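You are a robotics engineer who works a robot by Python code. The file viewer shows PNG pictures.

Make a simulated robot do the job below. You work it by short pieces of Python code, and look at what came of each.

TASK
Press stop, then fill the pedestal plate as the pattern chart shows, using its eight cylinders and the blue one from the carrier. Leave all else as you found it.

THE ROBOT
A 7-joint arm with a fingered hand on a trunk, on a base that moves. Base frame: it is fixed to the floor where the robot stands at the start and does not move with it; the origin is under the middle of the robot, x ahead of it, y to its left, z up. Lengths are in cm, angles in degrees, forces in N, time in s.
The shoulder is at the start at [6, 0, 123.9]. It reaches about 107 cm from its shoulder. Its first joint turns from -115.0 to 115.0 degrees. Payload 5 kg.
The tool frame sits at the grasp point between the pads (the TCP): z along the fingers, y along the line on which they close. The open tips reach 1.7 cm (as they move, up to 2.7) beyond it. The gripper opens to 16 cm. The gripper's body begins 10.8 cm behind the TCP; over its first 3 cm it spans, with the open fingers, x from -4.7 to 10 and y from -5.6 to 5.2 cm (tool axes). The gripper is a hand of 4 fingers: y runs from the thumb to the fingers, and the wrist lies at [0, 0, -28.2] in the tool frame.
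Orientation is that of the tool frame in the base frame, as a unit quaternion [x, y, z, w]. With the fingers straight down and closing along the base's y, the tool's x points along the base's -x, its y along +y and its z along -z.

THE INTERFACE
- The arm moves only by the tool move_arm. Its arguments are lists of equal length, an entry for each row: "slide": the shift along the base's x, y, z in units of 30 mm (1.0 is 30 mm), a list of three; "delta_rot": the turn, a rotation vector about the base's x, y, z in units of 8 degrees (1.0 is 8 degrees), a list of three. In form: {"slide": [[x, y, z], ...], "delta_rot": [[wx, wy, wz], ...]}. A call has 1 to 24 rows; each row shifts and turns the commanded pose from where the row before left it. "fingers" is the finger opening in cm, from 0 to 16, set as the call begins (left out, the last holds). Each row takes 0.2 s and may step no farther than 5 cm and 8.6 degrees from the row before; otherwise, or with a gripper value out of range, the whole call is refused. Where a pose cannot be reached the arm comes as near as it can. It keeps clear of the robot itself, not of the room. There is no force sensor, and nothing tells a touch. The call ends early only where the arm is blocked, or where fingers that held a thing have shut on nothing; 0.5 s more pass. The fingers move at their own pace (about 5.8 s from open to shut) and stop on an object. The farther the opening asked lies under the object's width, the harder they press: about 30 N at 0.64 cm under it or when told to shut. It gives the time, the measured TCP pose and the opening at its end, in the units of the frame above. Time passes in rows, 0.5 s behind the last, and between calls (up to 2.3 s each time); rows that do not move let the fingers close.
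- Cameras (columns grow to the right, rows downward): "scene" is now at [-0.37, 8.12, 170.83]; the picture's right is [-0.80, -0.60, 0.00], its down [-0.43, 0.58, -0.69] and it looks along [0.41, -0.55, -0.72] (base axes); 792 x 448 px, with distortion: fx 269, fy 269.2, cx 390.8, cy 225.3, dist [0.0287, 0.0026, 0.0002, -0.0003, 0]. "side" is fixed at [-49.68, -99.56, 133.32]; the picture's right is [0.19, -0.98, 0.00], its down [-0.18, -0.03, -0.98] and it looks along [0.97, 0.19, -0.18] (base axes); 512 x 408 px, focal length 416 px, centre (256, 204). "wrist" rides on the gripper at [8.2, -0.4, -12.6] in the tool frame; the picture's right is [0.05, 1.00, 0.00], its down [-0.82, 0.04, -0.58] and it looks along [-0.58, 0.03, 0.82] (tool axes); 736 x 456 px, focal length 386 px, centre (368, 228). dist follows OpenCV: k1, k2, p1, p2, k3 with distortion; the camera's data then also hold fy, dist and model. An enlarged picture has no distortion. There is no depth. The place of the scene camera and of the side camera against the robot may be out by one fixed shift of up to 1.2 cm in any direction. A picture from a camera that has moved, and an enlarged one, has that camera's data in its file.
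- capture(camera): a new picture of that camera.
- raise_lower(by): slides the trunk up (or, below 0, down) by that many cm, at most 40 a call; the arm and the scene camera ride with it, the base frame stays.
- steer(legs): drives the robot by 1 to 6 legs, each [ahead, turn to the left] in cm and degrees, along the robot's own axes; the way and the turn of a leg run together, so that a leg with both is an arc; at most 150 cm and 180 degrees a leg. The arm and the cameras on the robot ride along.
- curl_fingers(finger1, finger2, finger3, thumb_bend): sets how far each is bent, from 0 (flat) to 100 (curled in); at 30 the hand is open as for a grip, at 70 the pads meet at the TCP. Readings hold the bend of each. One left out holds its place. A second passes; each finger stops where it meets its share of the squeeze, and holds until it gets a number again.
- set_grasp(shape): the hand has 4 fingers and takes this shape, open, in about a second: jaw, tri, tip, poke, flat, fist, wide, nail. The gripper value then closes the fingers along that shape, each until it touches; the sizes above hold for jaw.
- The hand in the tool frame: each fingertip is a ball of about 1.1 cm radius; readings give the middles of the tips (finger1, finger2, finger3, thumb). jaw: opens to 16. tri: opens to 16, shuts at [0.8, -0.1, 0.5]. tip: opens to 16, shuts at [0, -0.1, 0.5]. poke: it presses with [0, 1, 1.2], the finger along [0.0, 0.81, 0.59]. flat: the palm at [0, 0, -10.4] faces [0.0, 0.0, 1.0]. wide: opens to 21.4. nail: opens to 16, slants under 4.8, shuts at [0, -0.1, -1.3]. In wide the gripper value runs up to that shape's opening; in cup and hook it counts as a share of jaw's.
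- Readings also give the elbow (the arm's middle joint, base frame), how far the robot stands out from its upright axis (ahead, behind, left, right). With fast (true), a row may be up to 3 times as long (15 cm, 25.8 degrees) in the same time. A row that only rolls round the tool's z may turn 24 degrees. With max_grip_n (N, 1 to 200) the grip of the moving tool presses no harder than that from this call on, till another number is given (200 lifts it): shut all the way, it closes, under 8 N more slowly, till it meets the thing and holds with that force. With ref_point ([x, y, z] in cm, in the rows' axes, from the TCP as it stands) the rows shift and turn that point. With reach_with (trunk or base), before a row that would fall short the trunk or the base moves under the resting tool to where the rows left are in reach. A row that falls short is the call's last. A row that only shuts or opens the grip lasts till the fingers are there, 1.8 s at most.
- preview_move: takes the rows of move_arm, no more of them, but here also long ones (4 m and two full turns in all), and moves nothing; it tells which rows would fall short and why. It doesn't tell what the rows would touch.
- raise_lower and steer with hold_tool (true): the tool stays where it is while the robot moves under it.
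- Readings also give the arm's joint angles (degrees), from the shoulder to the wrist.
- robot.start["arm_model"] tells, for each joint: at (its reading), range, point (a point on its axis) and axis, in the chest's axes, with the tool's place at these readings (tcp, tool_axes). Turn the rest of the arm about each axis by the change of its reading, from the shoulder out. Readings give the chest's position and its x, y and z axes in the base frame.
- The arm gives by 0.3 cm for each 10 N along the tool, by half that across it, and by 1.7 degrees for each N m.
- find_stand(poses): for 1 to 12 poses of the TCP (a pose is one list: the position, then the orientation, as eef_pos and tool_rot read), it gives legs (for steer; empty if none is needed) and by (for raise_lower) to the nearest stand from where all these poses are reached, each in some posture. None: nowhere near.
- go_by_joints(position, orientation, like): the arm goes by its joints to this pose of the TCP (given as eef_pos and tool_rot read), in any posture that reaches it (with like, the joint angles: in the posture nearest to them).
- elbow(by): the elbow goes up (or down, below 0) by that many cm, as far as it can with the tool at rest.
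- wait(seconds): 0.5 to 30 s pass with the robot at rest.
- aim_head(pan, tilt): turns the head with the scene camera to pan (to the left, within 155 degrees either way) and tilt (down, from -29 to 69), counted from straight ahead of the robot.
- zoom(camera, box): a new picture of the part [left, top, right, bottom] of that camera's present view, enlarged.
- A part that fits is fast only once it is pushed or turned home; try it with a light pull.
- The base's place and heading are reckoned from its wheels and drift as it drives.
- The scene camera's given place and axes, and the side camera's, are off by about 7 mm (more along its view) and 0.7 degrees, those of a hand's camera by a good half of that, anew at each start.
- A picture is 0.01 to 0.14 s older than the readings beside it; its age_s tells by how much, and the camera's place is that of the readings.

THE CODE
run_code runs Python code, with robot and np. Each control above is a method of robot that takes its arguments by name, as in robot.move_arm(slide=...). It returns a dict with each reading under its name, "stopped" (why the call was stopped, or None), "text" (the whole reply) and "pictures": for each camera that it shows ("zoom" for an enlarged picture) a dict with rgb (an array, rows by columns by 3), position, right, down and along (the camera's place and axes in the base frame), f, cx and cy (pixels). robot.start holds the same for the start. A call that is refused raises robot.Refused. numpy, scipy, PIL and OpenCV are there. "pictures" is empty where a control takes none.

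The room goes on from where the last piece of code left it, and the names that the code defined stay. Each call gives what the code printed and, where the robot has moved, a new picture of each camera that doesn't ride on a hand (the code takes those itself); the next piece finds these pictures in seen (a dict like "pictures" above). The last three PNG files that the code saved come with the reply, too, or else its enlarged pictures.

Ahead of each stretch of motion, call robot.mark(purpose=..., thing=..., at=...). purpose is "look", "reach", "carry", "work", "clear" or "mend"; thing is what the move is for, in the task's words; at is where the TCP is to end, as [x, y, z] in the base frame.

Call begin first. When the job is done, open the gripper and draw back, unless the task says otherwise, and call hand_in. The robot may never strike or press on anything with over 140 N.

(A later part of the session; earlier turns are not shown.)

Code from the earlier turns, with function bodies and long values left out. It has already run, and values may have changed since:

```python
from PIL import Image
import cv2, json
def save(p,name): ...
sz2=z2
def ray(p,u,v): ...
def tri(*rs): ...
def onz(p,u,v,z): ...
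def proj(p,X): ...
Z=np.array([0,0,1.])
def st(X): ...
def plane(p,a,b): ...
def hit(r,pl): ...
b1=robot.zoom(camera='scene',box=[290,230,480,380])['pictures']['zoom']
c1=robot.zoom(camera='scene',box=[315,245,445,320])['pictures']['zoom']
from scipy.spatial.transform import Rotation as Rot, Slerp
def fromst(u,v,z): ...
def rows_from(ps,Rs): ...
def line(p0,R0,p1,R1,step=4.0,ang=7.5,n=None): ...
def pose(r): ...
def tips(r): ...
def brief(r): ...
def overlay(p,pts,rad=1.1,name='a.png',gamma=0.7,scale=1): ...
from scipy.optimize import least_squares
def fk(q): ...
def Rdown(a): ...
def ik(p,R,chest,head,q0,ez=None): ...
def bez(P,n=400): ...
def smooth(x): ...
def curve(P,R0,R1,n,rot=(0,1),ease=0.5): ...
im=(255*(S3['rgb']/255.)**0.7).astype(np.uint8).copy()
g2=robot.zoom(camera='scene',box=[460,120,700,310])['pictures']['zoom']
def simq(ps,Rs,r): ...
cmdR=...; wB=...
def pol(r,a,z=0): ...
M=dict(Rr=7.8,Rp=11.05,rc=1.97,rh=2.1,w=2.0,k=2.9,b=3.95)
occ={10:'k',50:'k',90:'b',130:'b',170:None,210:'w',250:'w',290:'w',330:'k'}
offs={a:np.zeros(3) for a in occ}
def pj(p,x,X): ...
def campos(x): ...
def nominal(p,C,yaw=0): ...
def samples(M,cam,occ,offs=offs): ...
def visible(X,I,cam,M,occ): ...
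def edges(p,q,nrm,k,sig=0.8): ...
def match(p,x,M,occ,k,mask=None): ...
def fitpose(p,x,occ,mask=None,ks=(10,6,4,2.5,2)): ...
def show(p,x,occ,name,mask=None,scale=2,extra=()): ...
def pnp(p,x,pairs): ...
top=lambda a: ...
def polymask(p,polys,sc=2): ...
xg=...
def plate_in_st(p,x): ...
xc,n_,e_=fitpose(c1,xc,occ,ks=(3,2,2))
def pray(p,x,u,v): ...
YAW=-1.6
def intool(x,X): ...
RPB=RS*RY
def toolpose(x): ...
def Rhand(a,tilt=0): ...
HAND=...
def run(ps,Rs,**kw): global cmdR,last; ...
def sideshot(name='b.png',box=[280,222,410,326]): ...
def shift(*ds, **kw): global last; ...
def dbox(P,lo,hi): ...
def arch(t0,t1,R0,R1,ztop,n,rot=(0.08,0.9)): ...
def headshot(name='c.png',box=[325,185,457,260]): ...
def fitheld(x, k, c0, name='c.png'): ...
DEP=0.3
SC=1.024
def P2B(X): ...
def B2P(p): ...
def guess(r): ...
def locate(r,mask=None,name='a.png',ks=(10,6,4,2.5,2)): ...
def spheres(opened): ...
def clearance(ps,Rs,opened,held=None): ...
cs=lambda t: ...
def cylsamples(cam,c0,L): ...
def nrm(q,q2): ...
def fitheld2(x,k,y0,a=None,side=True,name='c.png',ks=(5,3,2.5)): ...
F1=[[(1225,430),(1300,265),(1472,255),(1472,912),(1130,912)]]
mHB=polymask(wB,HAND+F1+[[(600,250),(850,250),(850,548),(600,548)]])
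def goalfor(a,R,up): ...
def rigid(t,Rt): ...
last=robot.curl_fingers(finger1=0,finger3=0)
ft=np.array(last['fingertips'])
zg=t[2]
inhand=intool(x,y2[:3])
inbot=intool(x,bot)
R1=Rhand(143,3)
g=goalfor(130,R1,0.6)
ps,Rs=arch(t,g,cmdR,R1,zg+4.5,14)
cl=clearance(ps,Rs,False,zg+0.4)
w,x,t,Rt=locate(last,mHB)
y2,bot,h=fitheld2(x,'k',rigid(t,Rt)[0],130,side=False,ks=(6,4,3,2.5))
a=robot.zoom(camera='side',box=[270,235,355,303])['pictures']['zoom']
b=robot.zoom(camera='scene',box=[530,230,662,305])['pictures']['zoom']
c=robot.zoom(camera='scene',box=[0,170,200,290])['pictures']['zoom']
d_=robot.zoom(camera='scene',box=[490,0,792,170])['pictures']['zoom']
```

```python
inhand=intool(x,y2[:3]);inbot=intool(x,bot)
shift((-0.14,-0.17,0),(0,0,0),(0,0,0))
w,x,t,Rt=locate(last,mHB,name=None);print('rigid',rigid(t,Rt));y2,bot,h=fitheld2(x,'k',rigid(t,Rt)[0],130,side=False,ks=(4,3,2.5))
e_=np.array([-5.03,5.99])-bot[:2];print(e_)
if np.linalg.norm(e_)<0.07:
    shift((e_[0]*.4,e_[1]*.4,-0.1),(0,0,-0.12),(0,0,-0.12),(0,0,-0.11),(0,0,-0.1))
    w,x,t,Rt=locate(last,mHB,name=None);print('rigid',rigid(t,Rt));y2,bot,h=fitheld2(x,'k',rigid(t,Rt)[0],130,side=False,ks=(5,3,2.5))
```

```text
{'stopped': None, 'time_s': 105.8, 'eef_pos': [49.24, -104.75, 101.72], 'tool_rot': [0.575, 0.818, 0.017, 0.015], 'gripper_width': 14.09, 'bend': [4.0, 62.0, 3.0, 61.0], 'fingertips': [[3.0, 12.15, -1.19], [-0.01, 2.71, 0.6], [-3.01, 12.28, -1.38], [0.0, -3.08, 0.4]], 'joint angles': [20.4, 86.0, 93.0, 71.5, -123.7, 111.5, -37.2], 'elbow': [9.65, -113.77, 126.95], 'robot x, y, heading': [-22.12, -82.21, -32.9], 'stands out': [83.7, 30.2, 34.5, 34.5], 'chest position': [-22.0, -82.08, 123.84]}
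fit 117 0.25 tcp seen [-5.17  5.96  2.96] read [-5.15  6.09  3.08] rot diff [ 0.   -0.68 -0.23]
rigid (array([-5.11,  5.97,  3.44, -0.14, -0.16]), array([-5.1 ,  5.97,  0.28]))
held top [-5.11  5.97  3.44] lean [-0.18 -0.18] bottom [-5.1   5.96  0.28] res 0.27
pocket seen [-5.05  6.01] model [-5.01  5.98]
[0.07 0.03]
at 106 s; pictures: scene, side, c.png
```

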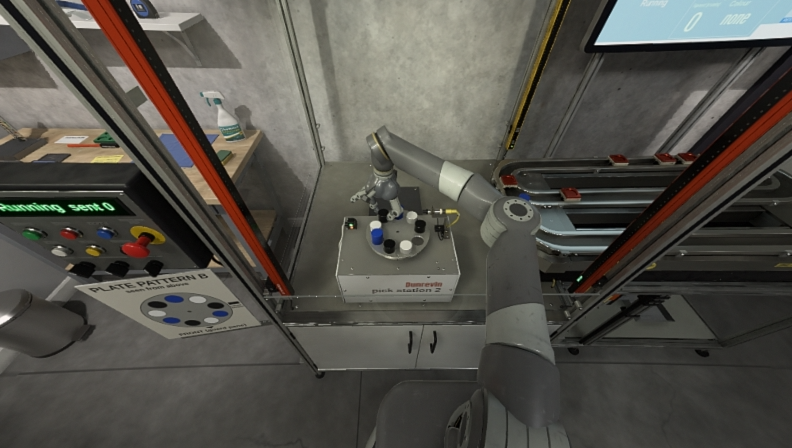

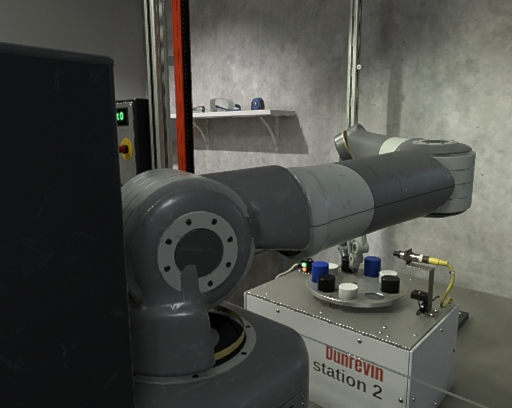

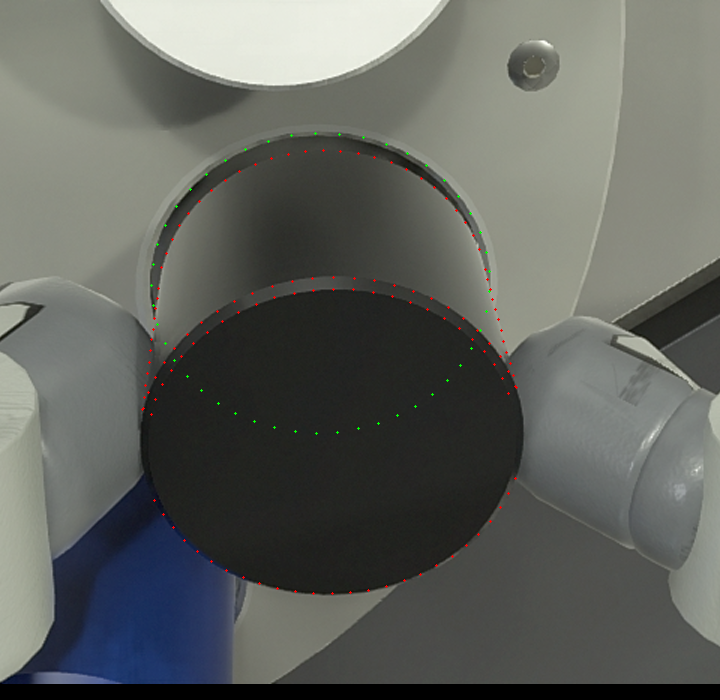

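```python
shift((0.04,0.03,-0.08),(0,0,-0.12),(0,0,-0.12),(0,0,-0.12),(0,0,-0.1),(0,0,-0.07))
w,x,t,Rt=locate(last,mHB,name=None);print('rigid',rigid(t,Rt));y2,bot,h=fitheld2(x,'k',rigid(t,Rt)[0],130,side=False,ks=(5,3,2.5))
gE=robot.zoom(camera='scene',box=[460,155,592,230])['pictures']['zoom'];save(gE,'b.png')
# carrier's blue cylinder in the plate frame, from plate-registered head pictures
xz=pnp(sz2,nominal(sz2,(66.7,90.5,99.15)),[(pol(M['Rr'],a,M[k]),b) for a,k,b in [(210,'w',(135,322)),(250,'w',(199,335)),(290,'w',(257,322)),(330,'k',(278,284)),(10,'k',(253,251)),(50,'k',(198,233)),(90,'b',(141,221))]]+[(np.zeros(3),(180,306))])
CB,e=tri(pray(c1,xc,553.5,90),pray(g2,xg,275,181));print(CB,e)
print(tri(pray(sz2,xz,511,121),pray(g2,xg,275,181)))
Image.fromarray(cv2.resize(g2['rgb'][110:260,190:360],None,fx=6,fy=6,interpolation=cv2.INTER_CUBIC)).save('a.png')
```

```text
{'stopped': None, 'time_s': 107.4, 'eef_pos': [49.08, -104.7, 101.07], 'tool_rot': [0.575, 0.818, 0.017, 0.015], 'gripper_width': 14.09, 'bend': [4.0, 62.0, 3.0, 61.0], 'fingertips': [[3.0, 12.15, -1.19], [-0.01, 2.71, 0.6], [-3.01, 12.28, -1.38], [0.0, -3.08, 0.4]], 'joint angles': [20.5, 86.4, 92.7, 71.5, -123.7, 110.9, -37.0], 'elbow': [9.65, -113.92, 126.56], 'robot x, y, heading': [-22.13, -82.2, -32.9], 'stands out': [83.8, 30.2, 34.5, 34.5], 'chest position': [-22.0, -82.08, 123.84]}
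fit 110 0.24 tcp seen [-5.1   6.02  2.4 ] read [-5.11  5.94  2.45] rot diff [-0.01 -0.71 -0.22]
rigid (array([-5.03,  6.03,  2.87, -0.15, -0.18]), array([-5.02,  6.03, -0.29]))
held top [-5.04  6.03  2.89] lean [-0.14 -0.18] bottom [-5.03  6.02 -0.27] res 0.22
pocket seen [-5.    6.01] model [-5.01  5.98]
[48.56 18.03 -0.03] [0.04, 0.04]
(array([47.97, 17.06,  0.82]), [0.07, 0.07])
at 107 s; pictures: scene, side, c.png, b.png, a.png
```

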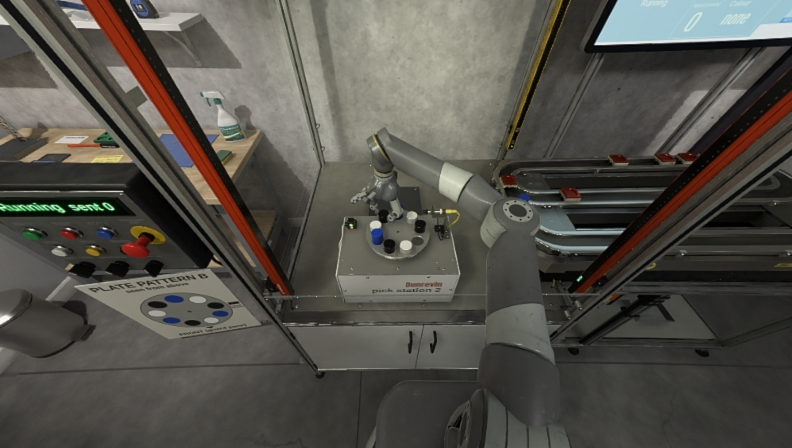

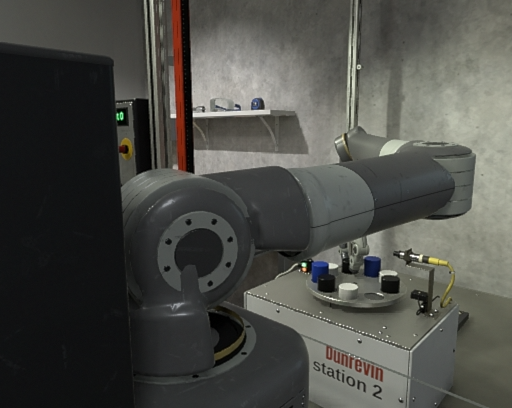

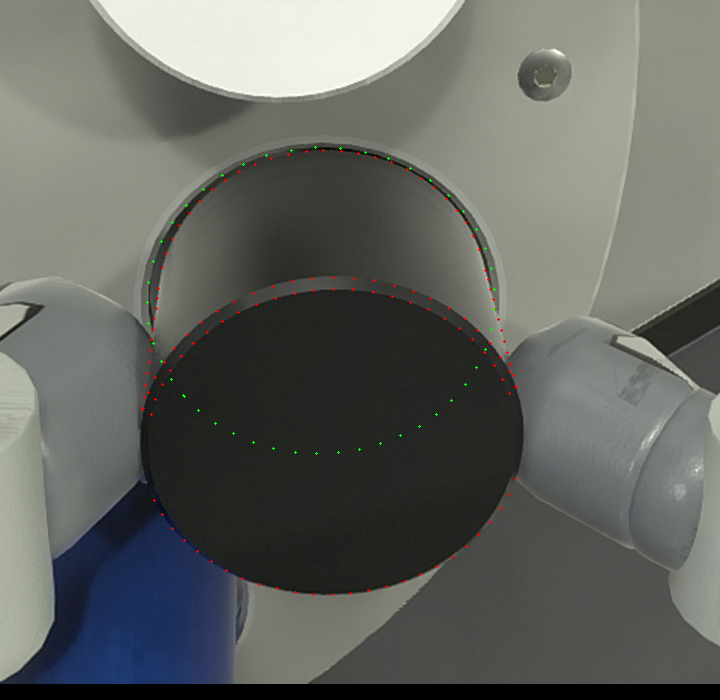

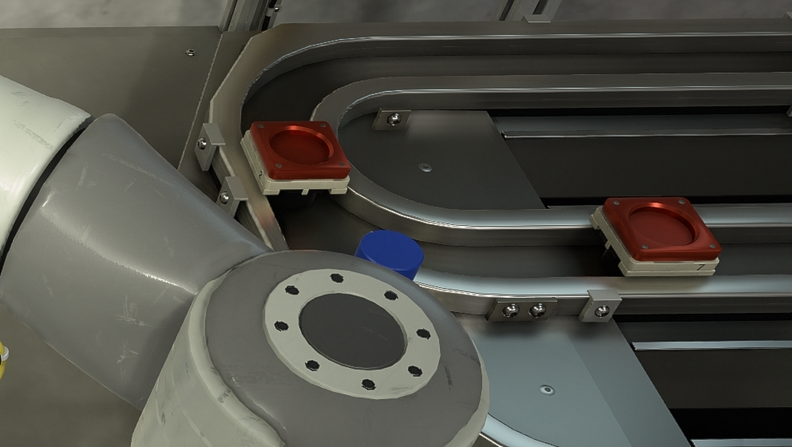

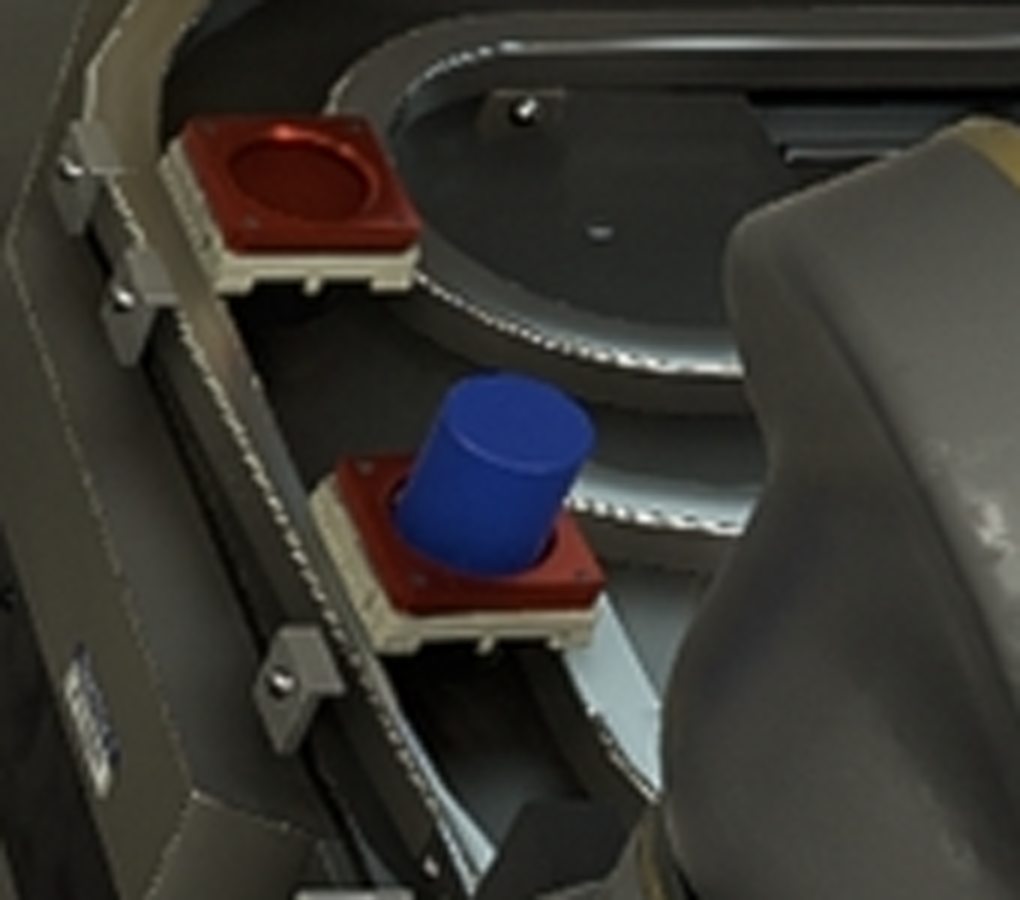

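```python
robot.mark(purpose='clear',thing='black cylinder in the back-left pocket',at=last['eef_pos'])
shift((0,0,0),fingers=5.6)
occ[130]='k'
w,x,t,Rt=locate(last,mHB,name=None);y2,bot,h=fitheld2(x,'k',y2,None,side=False,ks=(5,3,2.5))
assert y2[2]<3.0 and np.abs(y2[3:]).max()<2
CB,e=tri(pray(c1,xc,553.5,90),pray(g2,xg,276.3,180.3));print(CB,e,st(P2B(CB)))
def Rslant(a,tilt,sl): return Rdown(a+YAW)*Rot.from_euler('x',-tilt,degrees=True)*Rot.from_euler('y',-sl,degrees=True)
R1=Rslant(152,3,21);print('wrist offset',st(R1.apply([0,0,-28.2])))
g=CB+np.array([-0.3,-0.5,6.0])
ps,Rs=curve([P2B(X) for X in (t,np.r_[t[:2],15],np.r_[t[:2]+[2,3],15],np.r_[g[:2]-[6,1],14],g)],cmdR,R1,23,rot=(0.1,0.8),ease=0.8)
rw=rows_from(ps,Rs);print(np.linalg.norm(rw['slide'],axis=1).max()*3,np.linalg.norm(rw['delta_rot'],axis=1).max()*8)
print(clearance(ps,Rs,True));print(simq(ps+[P2B(CB-Z*0.9)],Rs+[R1],last)[::2]);print(robot.preview_move(**rw)['text'])
print('curtain leds',st(P2B(tri(pray(b1,xc,610,144),pray(g2,xg,402,371))[0])),'yellow bar',st(P2B(tri(pray(c1,xc,358,8),pray(g2,xg,246,62))[0])))
```

```text
{'stopped': None, 'time_s': 108.9, 'eef_pos': [49.08, -104.7, 101.1], 'tool_rot': [0.575, 0.818, 0.017, 0.015], 'gripper_width': 5.58, 'bend': [6.0, 56.0, 1.0, 56.0], 'fingertips': [[2.99, 11.8, -0.91], [-0.06, 3.8, 0.58], [-3.04, 12.51, -1.48], [0.03, -4.0, 0.39]], 'joint angles': [20.5, 86.4, 92.7, 71.5, -123.7, 110.9, -37.0], 'elbow': [9.65, -113.92, 126.56], 'robot x, y, heading': [-22.12, -82.21, -32.9], 'stands out': [83.9, 30.2, 34.5, 34.5], 'chest position': [-22.01, -82.07, 123.84]}
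fit 107 0.24 tcp seen [-5.1   6.02  2.4 ] read [-5.11  5.94  2.48] rot diff [ 0.02 -0.73 -0.22]
held top [-5.06  6.05  2.81] lean [-0.62 -0.08] bottom [-5.05  6.02 -0.35] res 0.37
[49.04 18.53 -0.34] [0.06, 0.06] [118.56 108.46  98.21]
wrist offset [-3.79 -9.47 26.29]
3.9527529139268154 1.945901868153062
{10: 4.86, 50: 3.59, 90: 1.26, 130: 0.55, 170: 2.89, 210: 5.42, 250: 6.95, 290: 7.06, 'left': 4.09, 'sensor': 3.6}
[[  20.71   86.61   92.96   71.5  -123.58  110.74  -36.9     0.     91.63   68.24  126.35]
 [  20.51   84.65   93.45   70.8  -122.74  112.35  -38.06    0.     91.46   68.17  127.7 ]
 [  20.43   80.99   94.03   68.55 -121.15  115.27  -41.34    0.     91.29   67.87  130.19]
 [  23.54   77.4    93.93   68.14 -120.75  116.37  -46.33    0.     93.1    66.85  132.56]
 [  29.15   75.94   93.75   69.19 -121.09  114.98  -51.5     0.     96.44   65.33  133.5 ]
 [  35.29   75.75   93.62   70.15 -121.85  112.    -56.67    0.    100.03   63.48  133.62]
 [  41.05   76.47   93.53   70.02 -122.81  107.9   -61.99    0.    103.29   61.53  133.14]
 [  45.82   77.95   93.48   68.41 -123.74  103.04  -67.4     0.    105.94   59.75  132.17]
 [  49.3    79.97   93.55   65.37 -124.47   97.81  -72.74    0.    107.85   58.38  130.83]
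 [  49.99   81.92   93.41   58.4  -123.9    94.26  -79.34    0.    108.35   58.2   129.53]
 [  48.65   83.68   93.27   49.71 -122.87   91.94  -85.87    0.    107.82   58.93  128.34]
 [  47.17   85.25   93.29   43.47 -122.25   90.02  -89.98    0.    107.17   59.67  127.29]
 [  45.95   91.35   93.     40.44 -123.24   83.64  -89.08    0.    106.65   60.32  123.15]]
every row is in reach
fingertips at the last pose, as now bent (base frame): [[37.7, -149.1, 104.7], [32.3, -155.9, 104.0], [40.8, -153.6, 107.5], [25.4, -159.5, 103.8]]
curtain leds [122.88  71.97  97.67] yellow bar [131.75 158.84  89.24]
at 109 s; pictures: scene, side, c.png
```

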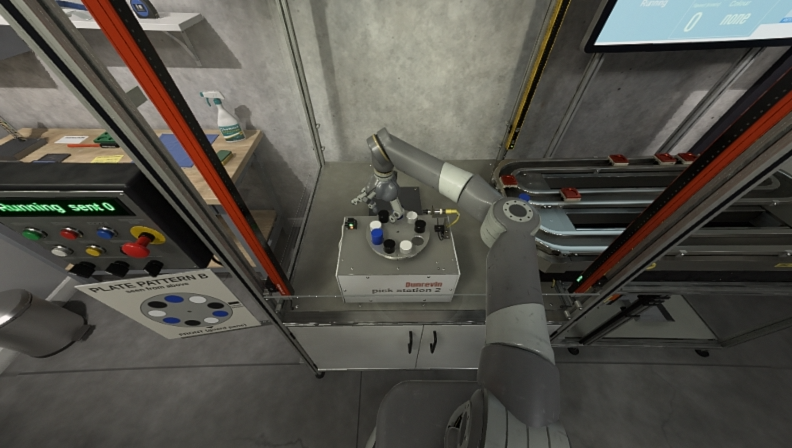

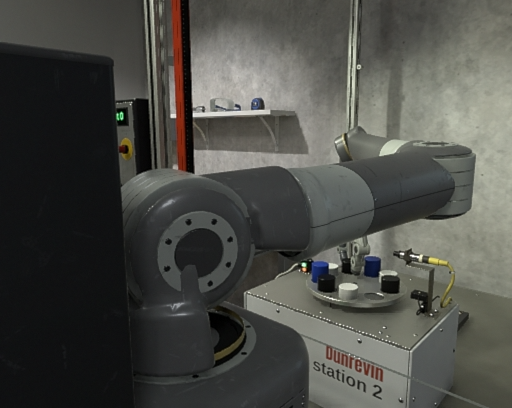

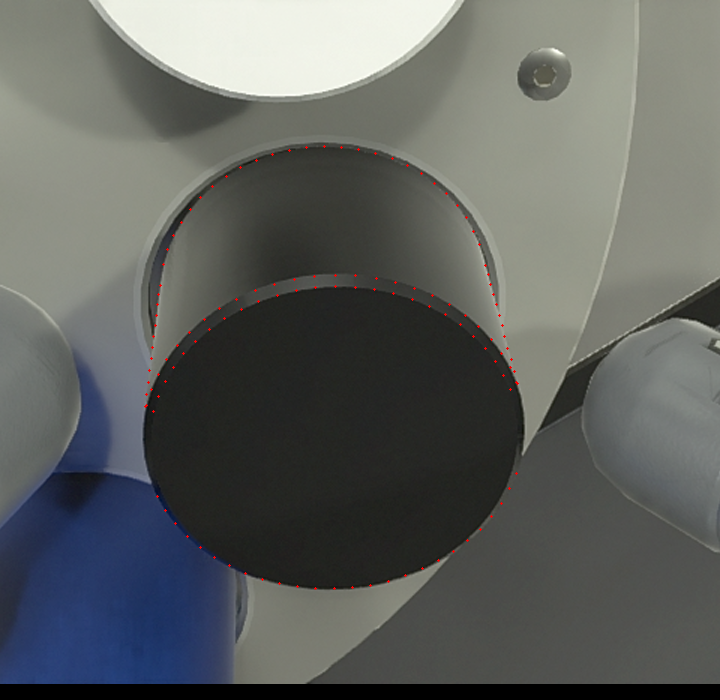

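```python
offs[130]=np.array([-0.03,0.04,0])
R1=Rslant(152,3,16)
g=CB+np.array([-0.4,-0.6,6.0])
ps,Rs=curve([P2B(X) for X in (t,np.r_[t[:2],15],np.r_[t[:2]+[2,3],15],np.r_[g[:2]-[6,1],14],g)],cmdR,R1,23,rot=(0.1,0.8),ease=0.8)
print(clearance(ps,Rs,True));Q=simq(ps+[P2B(CB-Z*0.9)],Rs+[R1],last);print(Q[-6:]);assert Q[:,3].min()>22
robot.mark(purpose='reach',thing='blue cylinder on the carrier',at=P2B(CB-Z*0.9).round(1).tolist())
run(ps+ps[-1:],Rs+Rs[-1:]);cmdp=ps[-1]
w=robot.capture(camera='wrist')['pictures']['wrist'];x=guess(last);tH=toolpose(x)[0];print(tH,g)
X_,T_=cylsamples(campos(x),CB,M['b']+DEP)
im=cv2.resize(w['rgb'],None,fx=2,fy=2,interpolation=cv2.INTER_CUBIC)
for a_ in pj(w,x,CB+X_): cv2.circle(im,(int(a_[0]*2),int(a_[1]*2)),1,(0,255,0),-1)
Image.fromarray(im).save('a.png')
```

```text
{10: 4.86, 50: 3.59, 90: 1.26, 130: 0.55, 170: 2.89, 210: 5.42, 250: 6.95, 290: 7.06, 'left': 4.09, 'sensor': 3.59}
[[  44.36   81.73   91.6    43.49 -120.46   98.02  -90.85    0.    105.53   60.72  129.53]
 [  42.76   82.58   91.44   37.72 -120.04   97.12  -94.71    0.    104.74   61.44  128.95]
 [  40.95   83.39   91.37   32.19 -119.67   96.26  -98.15    0.    103.81   62.22  128.4 ]
 [  39.26   84.11   91.4    27.55 -119.38   95.49 -100.83    0.    102.9    62.91  127.92]
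 [  38.14   84.63   91.45   24.68 -119.2    94.92 -102.38    0.    102.29   63.36  127.58]
 [  35.13   90.01   92.23   18.66 -118.81   88.62 -102.93    0.    100.66   64.56  124.  ]]
Traceback (most recent call last):
  File "code72", line 5, in <module>
    print(clearance(ps,Rs,True));Q=simq(ps+[P2B(CB-Z*0.9)],Rs+[R1],last);print(Q[-6:]);assert Q[:,3].min()>22
                                                                                              ^^^^^^^^^^^^^^^
AssertionError
at 109 s; pictures: none, as the robot has not moved
```

```python
R1=Rslant(152,3,19)
ps,Rs=curve([P2B(X) for X in (t,np.r_[t[:2],15],np.r_[t[:2]+[2,3],15],np.r_[g[:2]-[6,1],14],g)],cmdR,R1,23,rot=(0.1,0.8),ease=0.8)
print(clearance(ps,Rs,True));Q=simq(ps+[P2B(CB-Z*0.9)],Rs+[R1],last);print(Q[-2:]);assert Q[:,3].min()>22
robot.mark(purpose='reach',thing='blue cylinder on the carrier',at=P2B(CB-Z*0.9).round(1).tolist())
run(ps+ps[-1:],Rs+Rs[-1:]);cmdp=ps[-1]
w=robot.capture(camera='wrist')['pictures']['wrist'];x=guess(last);tH=toolpose(x)[0];print(tH,g)
X_,T_=cylsamples(campos(x),CB,M['b']+DEP)
im=cv2.resize(w['rgb'],None,fx=2,fy=2,interpolation=cv2.INTER_CUBIC)
for a_ in pj(w,x,CB+X_): cv2.circle(im,(int(a_[0]*2),int(a_[1]*2)),1,(0,255,0),-1)
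Image.fromarray(im).save('a.png')
```

```text
{10: 4.86, 50: 3.59, 90: 1.26, 130: 0.55, 170: 2.89, 210: 5.42, 250: 6.95, 290: 7.06, 'left': 4.09, 'sensor': 3.59}
[[  44.37   85.29   92.69   37.19 -120.97   91.51  -94.34    0.    105.73   60.91  127.22]
 [  42.98   90.82   92.72   34.42 -121.62   85.57  -93.26    0.    105.09   61.6   123.49]]
{'stopped': None, 'time_s': 114.0, 'eef_pos': [28.77, -157.3, 104.33], 'tool_rot': [0.509, 0.845, -0.063, 0.153], 'gripper_width': 5.6, 'bend': [5.0, 56.0, 1.0, 56.0], 'fingertips': [[3.03, 11.87, -0.93], [-0.06, 3.8, 0.58], [-3.04, 12.51, -1.48], [0.03, -4.0, 0.39]], 'joint angles': [44.7, 85.2, 92.4, 37.9, -120.9, 91.6, -93.9], 'elbow': [-4.57, -122.33, 127.1], 'robot x, y, heading': [-22.13, -82.2, -32.9], 'stands out': [92.9, 30.2, 34.5, 43.9], 'chest position': [-22.01, -82.1, 123.81]}
[48.65 17.85  5.63] [48.64 17.93  5.66]
at 114 s; pictures: scene, side, a.png
```

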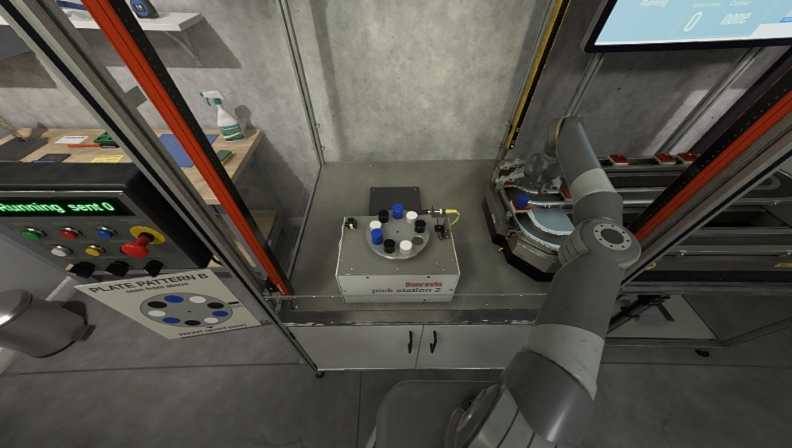

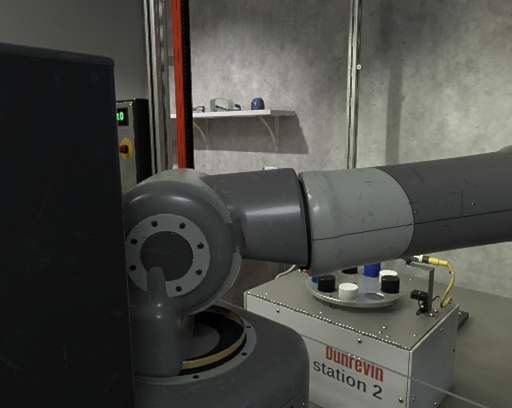

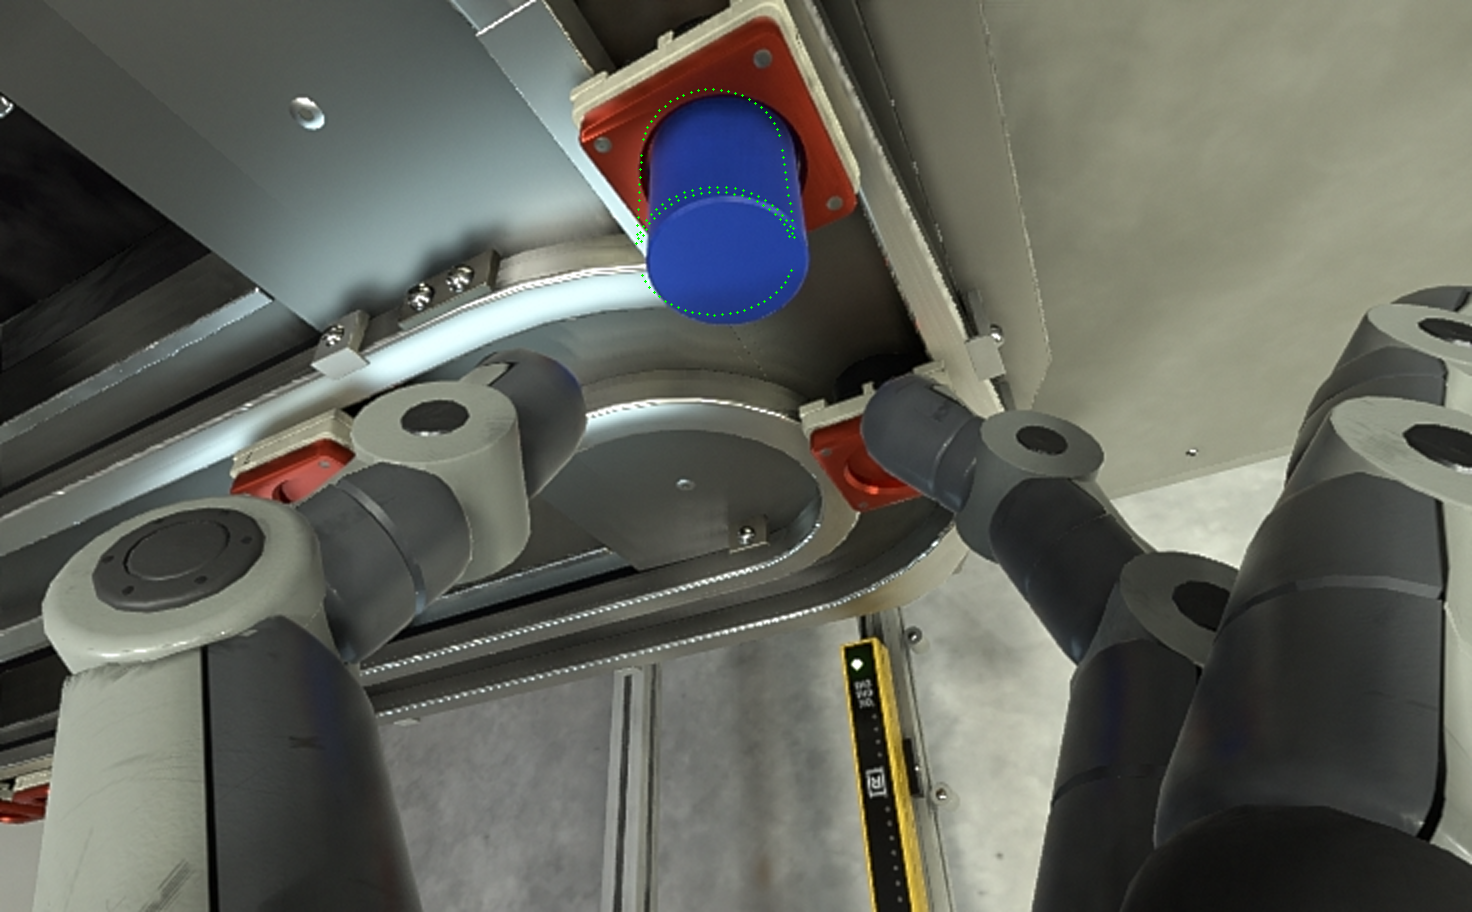

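```python
def fitfree(x,k,y0,box,ks=(20,12,7,4,3,2.5),name='c.png',wl=1.0):
    L=M[k]+DEP;y=np.array(y0,float);p=robot.zoom(camera='wrist',box=box)['pictures']['zoom']
    tr=lambda y,X:y[:3]+Rot.from_rotvec(np.radians([y[3],y[4],0])).apply(X)
    for kk in ks:
        X,T=cylsamples(campos(x),y[:3],L);q=pj(p,x,tr(y,X));n=nrm(q,pj(p,x,tr(y,X+.01*T)));e,g=edges(p,q,n,kk)
        s=least_squares(lambda y:np.r_[((pj(p,x,tr(y,X))-e)*n).sum(1)[g>2],wl*y[3:]],y,loss='cauchy',f_scale=kk/4);y=s.x
    im=cv2.resize((255*(p['rgb']/255.)**0.7).astype(np.uint8),None,fx=1.5,fy=1.5,interpolation=cv2.INTER_CUBIC)
    for a_ in pj(p,x,tr(y,X)): cv2.circle(im,(int(a_[0]*1.5),int(a_[1]*1.5)),1,(0,255,0),-1)
    Image.fromarray(im).save(name);res=np.median(np.abs(s.fun));print('top',y[:3],'lean',y[3:],'res',res.round(2));return y,tr(y,-Z*L),res
c0=least_squares(lambda c:np.r_[pj(w,x,c)-pj(w,x,CB)-[5.5,4],np.linalg.norm(c-campos(x))-0.985*np.linalg.norm(CB-campos(x))],CB).x
yb,_,res=fitfree(x,'b',np.r_[c0,0,0],[215,15,515,201],ks=(8,5,4,3,2.5),name='b.png')
assert res<0.7 and np.linalg.norm(yb[:3]-CB)<1.2
Rt=RPB.inv()*cmdR
g=yb[:3]-Z*1.3-Rt.apply([0,-0.08,0.5]);print('goal',g)
ps,Rs=curve([P2B(tH),P2B(g+Z*4.5),P2B(g+Z*3),P2B(g)],cmdR,cmdR,7,ease=0.8)
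robot.mark(purpose='reach',thing='blue cylinder on the carrier',at=P2B(g).round(1).tolist())
run(ps+ps[-1:],Rs+Rs[-1:]);x=guess(last);print(toolpose(x)[0])
yb2,_,res=fitfree(x,'b',yb,[215,95,515,281],ks=(12,8,5,4,3,2.5));print('grip point in tool',intool(x,yb2[:3]-Z*1.3))
```

```text
top [48.74 18.51  0.19] lean [-0.38  0.55] res 0.25
goal [48.61 18.39 -0.63]
{'stopped': None, 'time_s': 115.8, 'eef_pos': [29.31, -157.57, 98.01], 'tool_rot': [0.51, 0.844, -0.063, 0.153], 'gripper_width': 5.6, 'bend': [5.0, 56.0, 1.0, 56.0], 'fingertips': [[3.03, 11.87, -0.93], [-0.06, 3.8, 0.58], [-3.04, 12.51, -1.48], [0.03, -4.0, 0.39]], 'joint angles': [43.6, 91.1, 94.4, 36.6, -124.4, 87.1, -92.3], 'elbow': [-3.78, -121.8, 123.56], 'robot x, y, heading': [-22.12, -82.21, -32.9], 'stands out': [93.5, 30.2, 34.5, 43.8], 'chest position': [-21.96, -82.24, 124.16]}
[48.58 18.43 -0.54]
top [48.87 18.56  0.07] lean [0.43 0.08] res 0.47
grip point in tool [-0.02 -0.23  0.73]
at 116 s; pictures: scene, side, b.png, c.png
```

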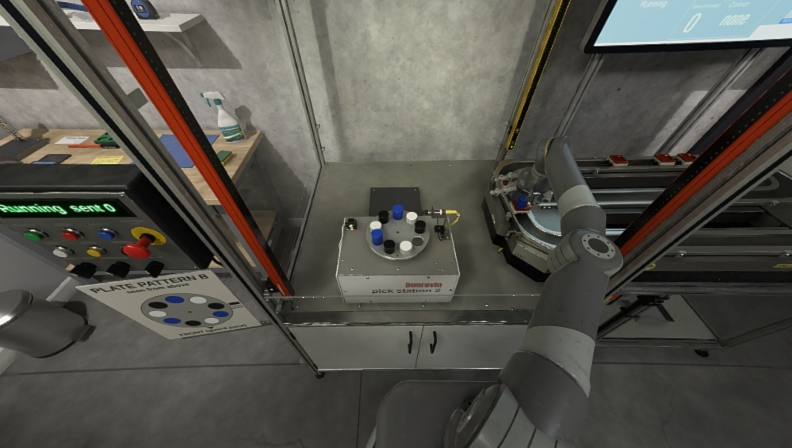

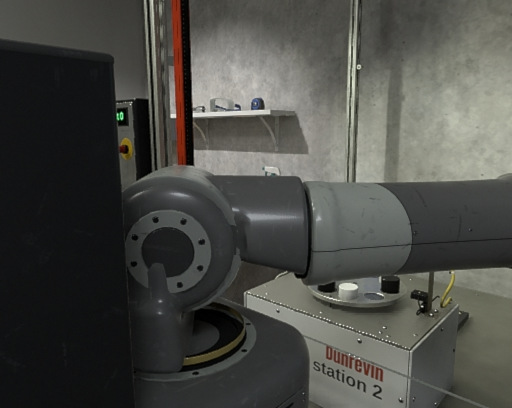

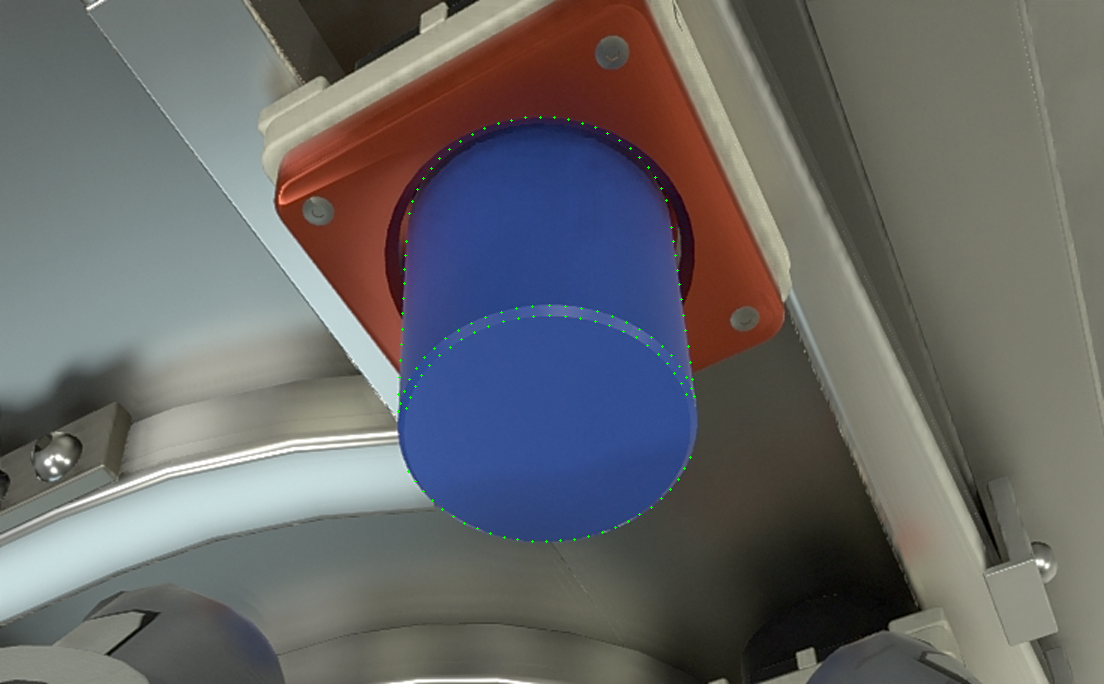

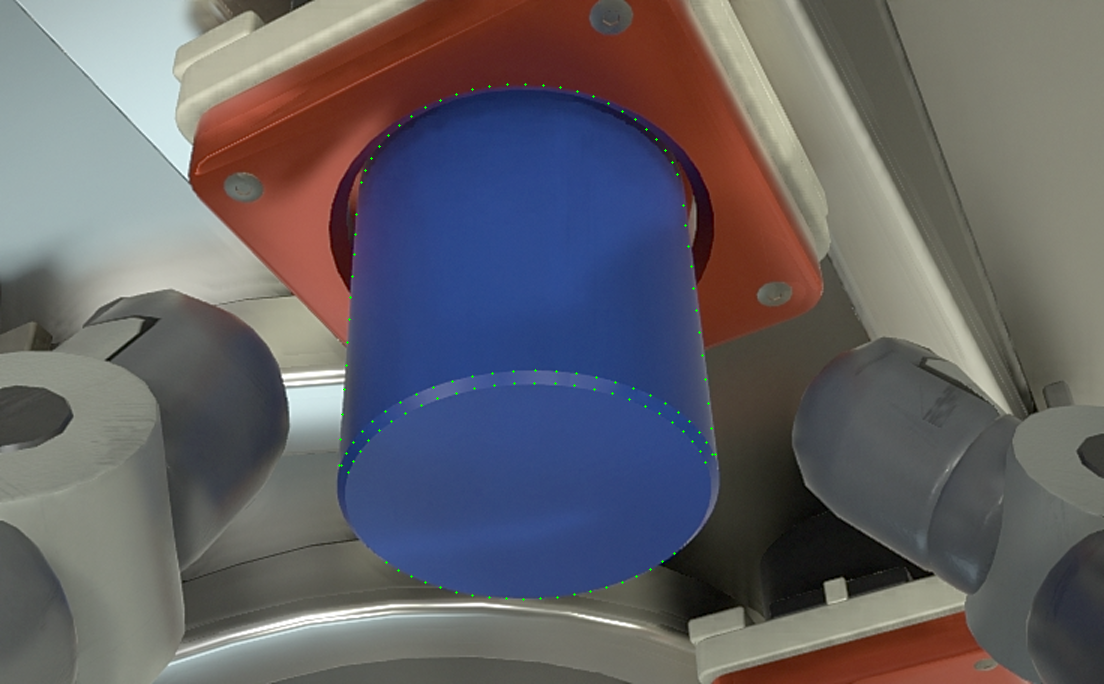

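```python
d=Rt.apply([-0.02,-0.15,0.2])
shift(d,(0,0,0),(0,0,0),(0,0,0),(0,0,0),fingers=3.55,max_grip_n=10);tC=g+d/SC
assert 3.58<last['gripper_width']<3.85
last=robot.curl_fingers(finger1=0,finger3=0);brief(last)
x=guess(last);t=toolpose(x)[0];print(t,tC)
y2,bot,res=fitfree(x,'b',yb2,[215,95,515,281],ks=(12,8,5,4,3,2.5),wl=0.1)
inhand=intool(x,y2[:3]);inbot=intool(x,bot);print(inhand,inbot)
_sph=spheres
def spheres(opened):
    S=_sph(opened)
    if not opened: S=np.vstack([S,np.r_[inhand*.8+inbot*.2,2.1]])
    return S
for a_ in (142,145,148,151):
    R1=Rslant(a_,3,19);P=P2B(goalfor(330,R1,0));print(a_,clearance([P,P],[R1,R1],True))
R1=Rslant(146,3,19);g=goalfor(330,R1,1.0)
ps,Rs=curve([P2B(X) for X in (t,np.r_[t[:2],16],np.r_[t[:2]-[2,1],20],np.r_[g[:2]+[3,-3],22],np.r_[g[:2],19],np.r_[g[:2],14],g)],cmdR,R1,24,rot=(0.2,0.8),ease=0.85)
rw=rows_from(ps,Rs);print(np.linalg.norm(rw['slide'],axis=1).max()*3);print(clearance(ps,Rs,False,3.7));print(np.array([B2P(p_) for p_ in ps]))
```

```text
{'stopped': None, 'time_s': 117.2, 'eef_pos': [29.26, -157.67, 97.79], 'tool_rot': [0.51, 0.844, -0.063, 0.153], 'gripper_width': 3.71, 'bend': [8.0, 62.0, 8.0, 60.0], 'fingertips': [[2.97, 11.66, -0.77], [0.01, 2.74, 0.59], [-3.0, 11.78, -0.95], [-0.01, -3.14, 0.41]], 'joint angles': [43.5, 91.2, 94.4, 36.0, -124.2, 86.8, -92.7], 'elbow': [-3.75, -121.88, 123.75], 'robot x, y, heading': [-22.12, -82.21, -32.9], 'stands out': [93.5, 30.2, 34.5, 43.7], 'chest position': [-21.94, -82.23, 124.16]}
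{'stopped': None, 'time_s': 118.1, 'eef_pos': [29.24, -157.68, 97.79], 'tool_rot': [0.51, 0.844, -0.063, 0.153], 'gripper_width': 13.68, 'bend': [7.0, 62.0, 0.0, 61.0], 'fingertips': [[2.97, 11.66, -0.77], [0.01, 2.74, 0.59], [-3.13, 12.56, -1.59], [-0.01, -3.14, 0.41]], 'joint angles': [43.5, 91.2, 94.4, 36.0, -124.2, 86.8, -92.7], 'elbow': [-3.75, -121.88, 123.75], 'robot x, y, heading': [-22.13, -82.2, -32.9], 'stands out': [93.6, 30.2, 34.5, 43.6], 'chest position': [-21.94, -82.24, 124.16]}
[48.71 18.44 -0.75] [48.77 18.4  -0.81]
top [48.82 18.47  0.06] lean [0.46 0.73] res 0.48
[-0.34 -0.04 -0.74] [ 1.06 -0.19  3.37]
142 {10: 1.73, 50: 3.91, 90: 0.58, 130: 2.35, 170: 1.04, 210: 1.61, 250: 3.8, 290: 2.97, 'left': 9.71, 'sensor': 4.61}
145 {10: 1.93, 50: 4.31, 90: 0.9, 130: 2.28, 170: 1.0, 210: 1.23, 250: 3.47, 290: 2.8, 'left': 9.61, 'sensor': 4.67}
148 {10: 2.12, 50: 4.73, 90: 1.32, 130: 2.14, 170: 1.07, 210: 0.91, 250: 3.05, 290: 2.62, 'left': 9.57, 'sensor': 4.47}
151 {10: 2.31, 50: 5.06, 90: 1.8, 130: 2.07, 170: 1.23, 210: 0.34, 250: 2.65, 290: 2.44, 'left': 9.61, 'sensor': 4.27}
4.198241546238845
{10: 0.47, 50: 5.1, 90: 1.79, 130: 3.05, 170: 1.78, 210: 1.39, 250: 3.96, 290: 1.84, 'left': 9.84, 'sensor': 1.85}
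[[48.71 18.44 -0.75]
 [48.7  18.43 -0.02]
 [48.69 18.43  1.27]
 [48.61 18.38  3.07]
 [48.38 18.24  5.31]
 [47.79 17.88  7.89]
 [46.56 17.12 10.54]
 [44.57 15.89 12.89]
 [41.96 14.29 14.77]
 [38.95 12.47 16.19]
 [35.69 10.53 17.25]
 [32.26  8.52 18.02]
 [28.73  6.49 18.54]
 [25.17  4.49 18.83]
 [21.61  2.56 18.88]
 [18.12  0.73 18.68]
 [14.76 -0.94 18.15]
 [11.63 -2.38 17.16]
 [ 9.   -3.43 15.43]
 [ 7.42 -3.91 12.92]
 [ 6.87 -4.   10.32]
 [ 6.73 -3.99  8.06]
 [ 6.7  -3.98  6.26]
 [ 6.7  -3.98  4.97]
 [ 6.69 -3.98  4.24]]
at 118 s; pictures: scene, side, c.png
```

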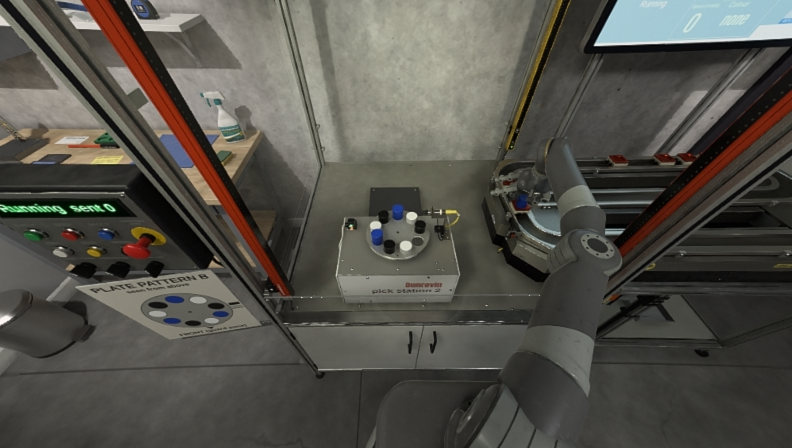

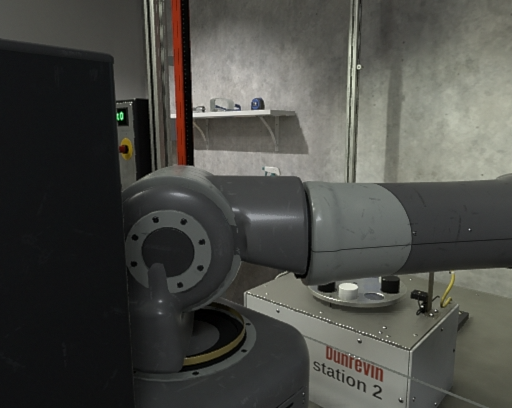

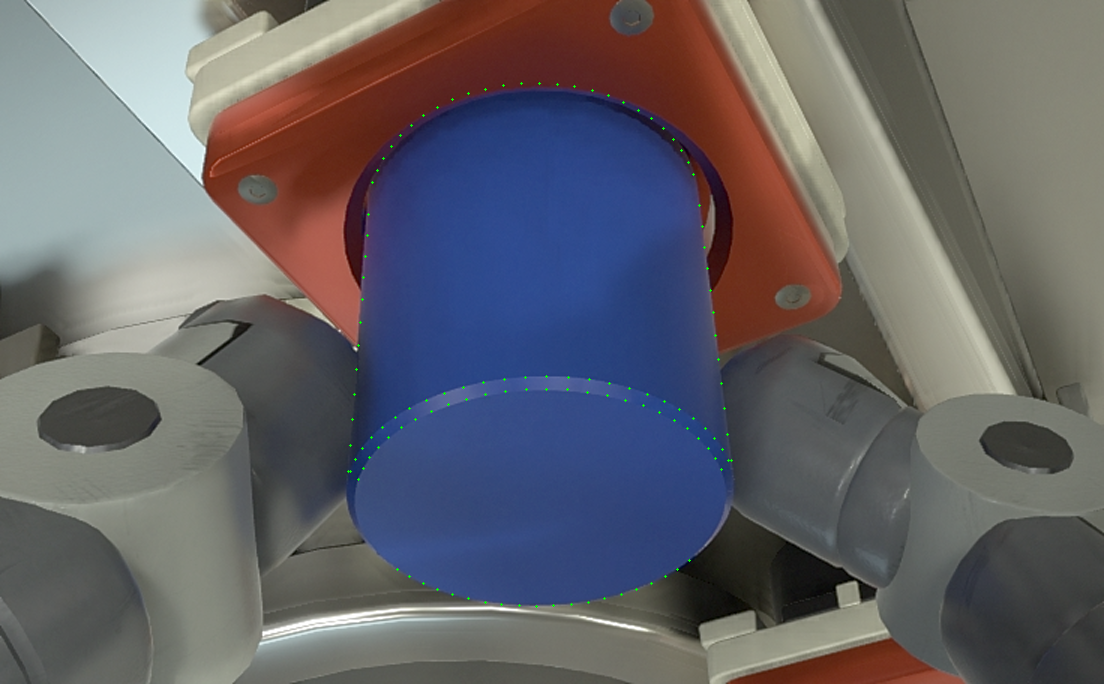

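```python
Q=simq(ps,Rs,last);print(Q[::3]);assert Q[:,8].max()<114 and Q[:,7].max()<0.1
occ[330]='x'
robot.mark(purpose='carry',thing='blue cylinder from the carrier to the right-front pocket',at=P2B(g-Z*1.0).round(1).tolist())
run(ps,Rs);print('goal',g)
mHD=polymask(wB,HAND+F1+[[(600,215),(850,215),(850,535),(600,535)]])
w,x,t,Rt=locate(last,mHD);print('rigid',rigid(t,Rt));y2,bot,h=fitheld2(x,'b',rigid(t,Rt)[0],None,side=False,ks=(6,4,3,2.5));gD=headshot('b.png',box=[345,193,477,268])
```

```text
[[  44.16   91.35   94.48   37.29 -124.26   86.71  -92.08    0.    105.83   61.24  123.58]
 [  44.06   88.27   94.54   37.14 -123.66   89.9   -93.5     0.    105.76   61.27  125.66]
 [  46.81   82.17   94.66   44.21 -123.18   96.62  -91.84    0.    106.91   59.81  129.77]
 [  54.52   76.95   96.97   67.2  -124.07  103.48  -77.84    0.    109.98   55.71  133.38]
 [  57.79   73.93  100.7    87.4  -125.26  109.47  -61.59    0.    110.85   53.69  135.59]
 [  54.88   72.41  103.44  101.34 -126.62  115.    -45.78    0.    109.37   54.91  136.75]
 [  47.4    73.84  102.28  109.52 -129.67  117.94  -31.3     0.    106.25   58.57  135.75]
 [  44.65   79.91   96.38  113.29 -135.34  114.67  -23.92    0.    105.62   60.55  131.39]
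 [  44.52   83.1    93.07  114.34 -138.34  112.42  -21.55    0.    105.8    60.88  129.03]]
{'stopped': None, 'time_s': 123.3, 'eef_pos': [34.05, -109.27, 102.95], 'tool_rot': [0.55, 0.818, -0.073, 0.151], 'gripper_width': 13.55, 'bend': [8.0, 62.0, 0.0, 61.0], 'fingertips': [[3.0, 11.62, -0.62], [0.01, 2.74, 0.59], [-2.98, 12.48, -1.57], [-0.01, -3.14, 0.41]], 'joint angles': [44.5, 81.5, 92.3, 114.1, -136.4, 110.8, -20.8], 'elbow': [-4.65, -121.74, 129.72], 'robot x, y, heading': [-22.13, -82.2, -32.9], 'stands out': [72.4, 30.2, 34.5, 34.5], 'chest position': [-22.04, -82.27, 123.88]}
goal [ 6.69 -3.98  4.24]
fit 92 0.27 tcp seen [ 6.74 -3.95  4.15] read [ 6.73 -3.82  4.28] rot diff [-0.32 -0.   -0.1 ]
rigid (array([ 6.85, -3.92,  4.96,  0.35,  0.37]), array([ 6.82, -3.89,  0.61]))
held top [ 6.81 -4.    5.02] lean [-0.09  0.68] bottom [ 6.76 -4.    0.67] res 0.25
at 123 s; pictures: scene, side, a.png, c.png, b.png
```

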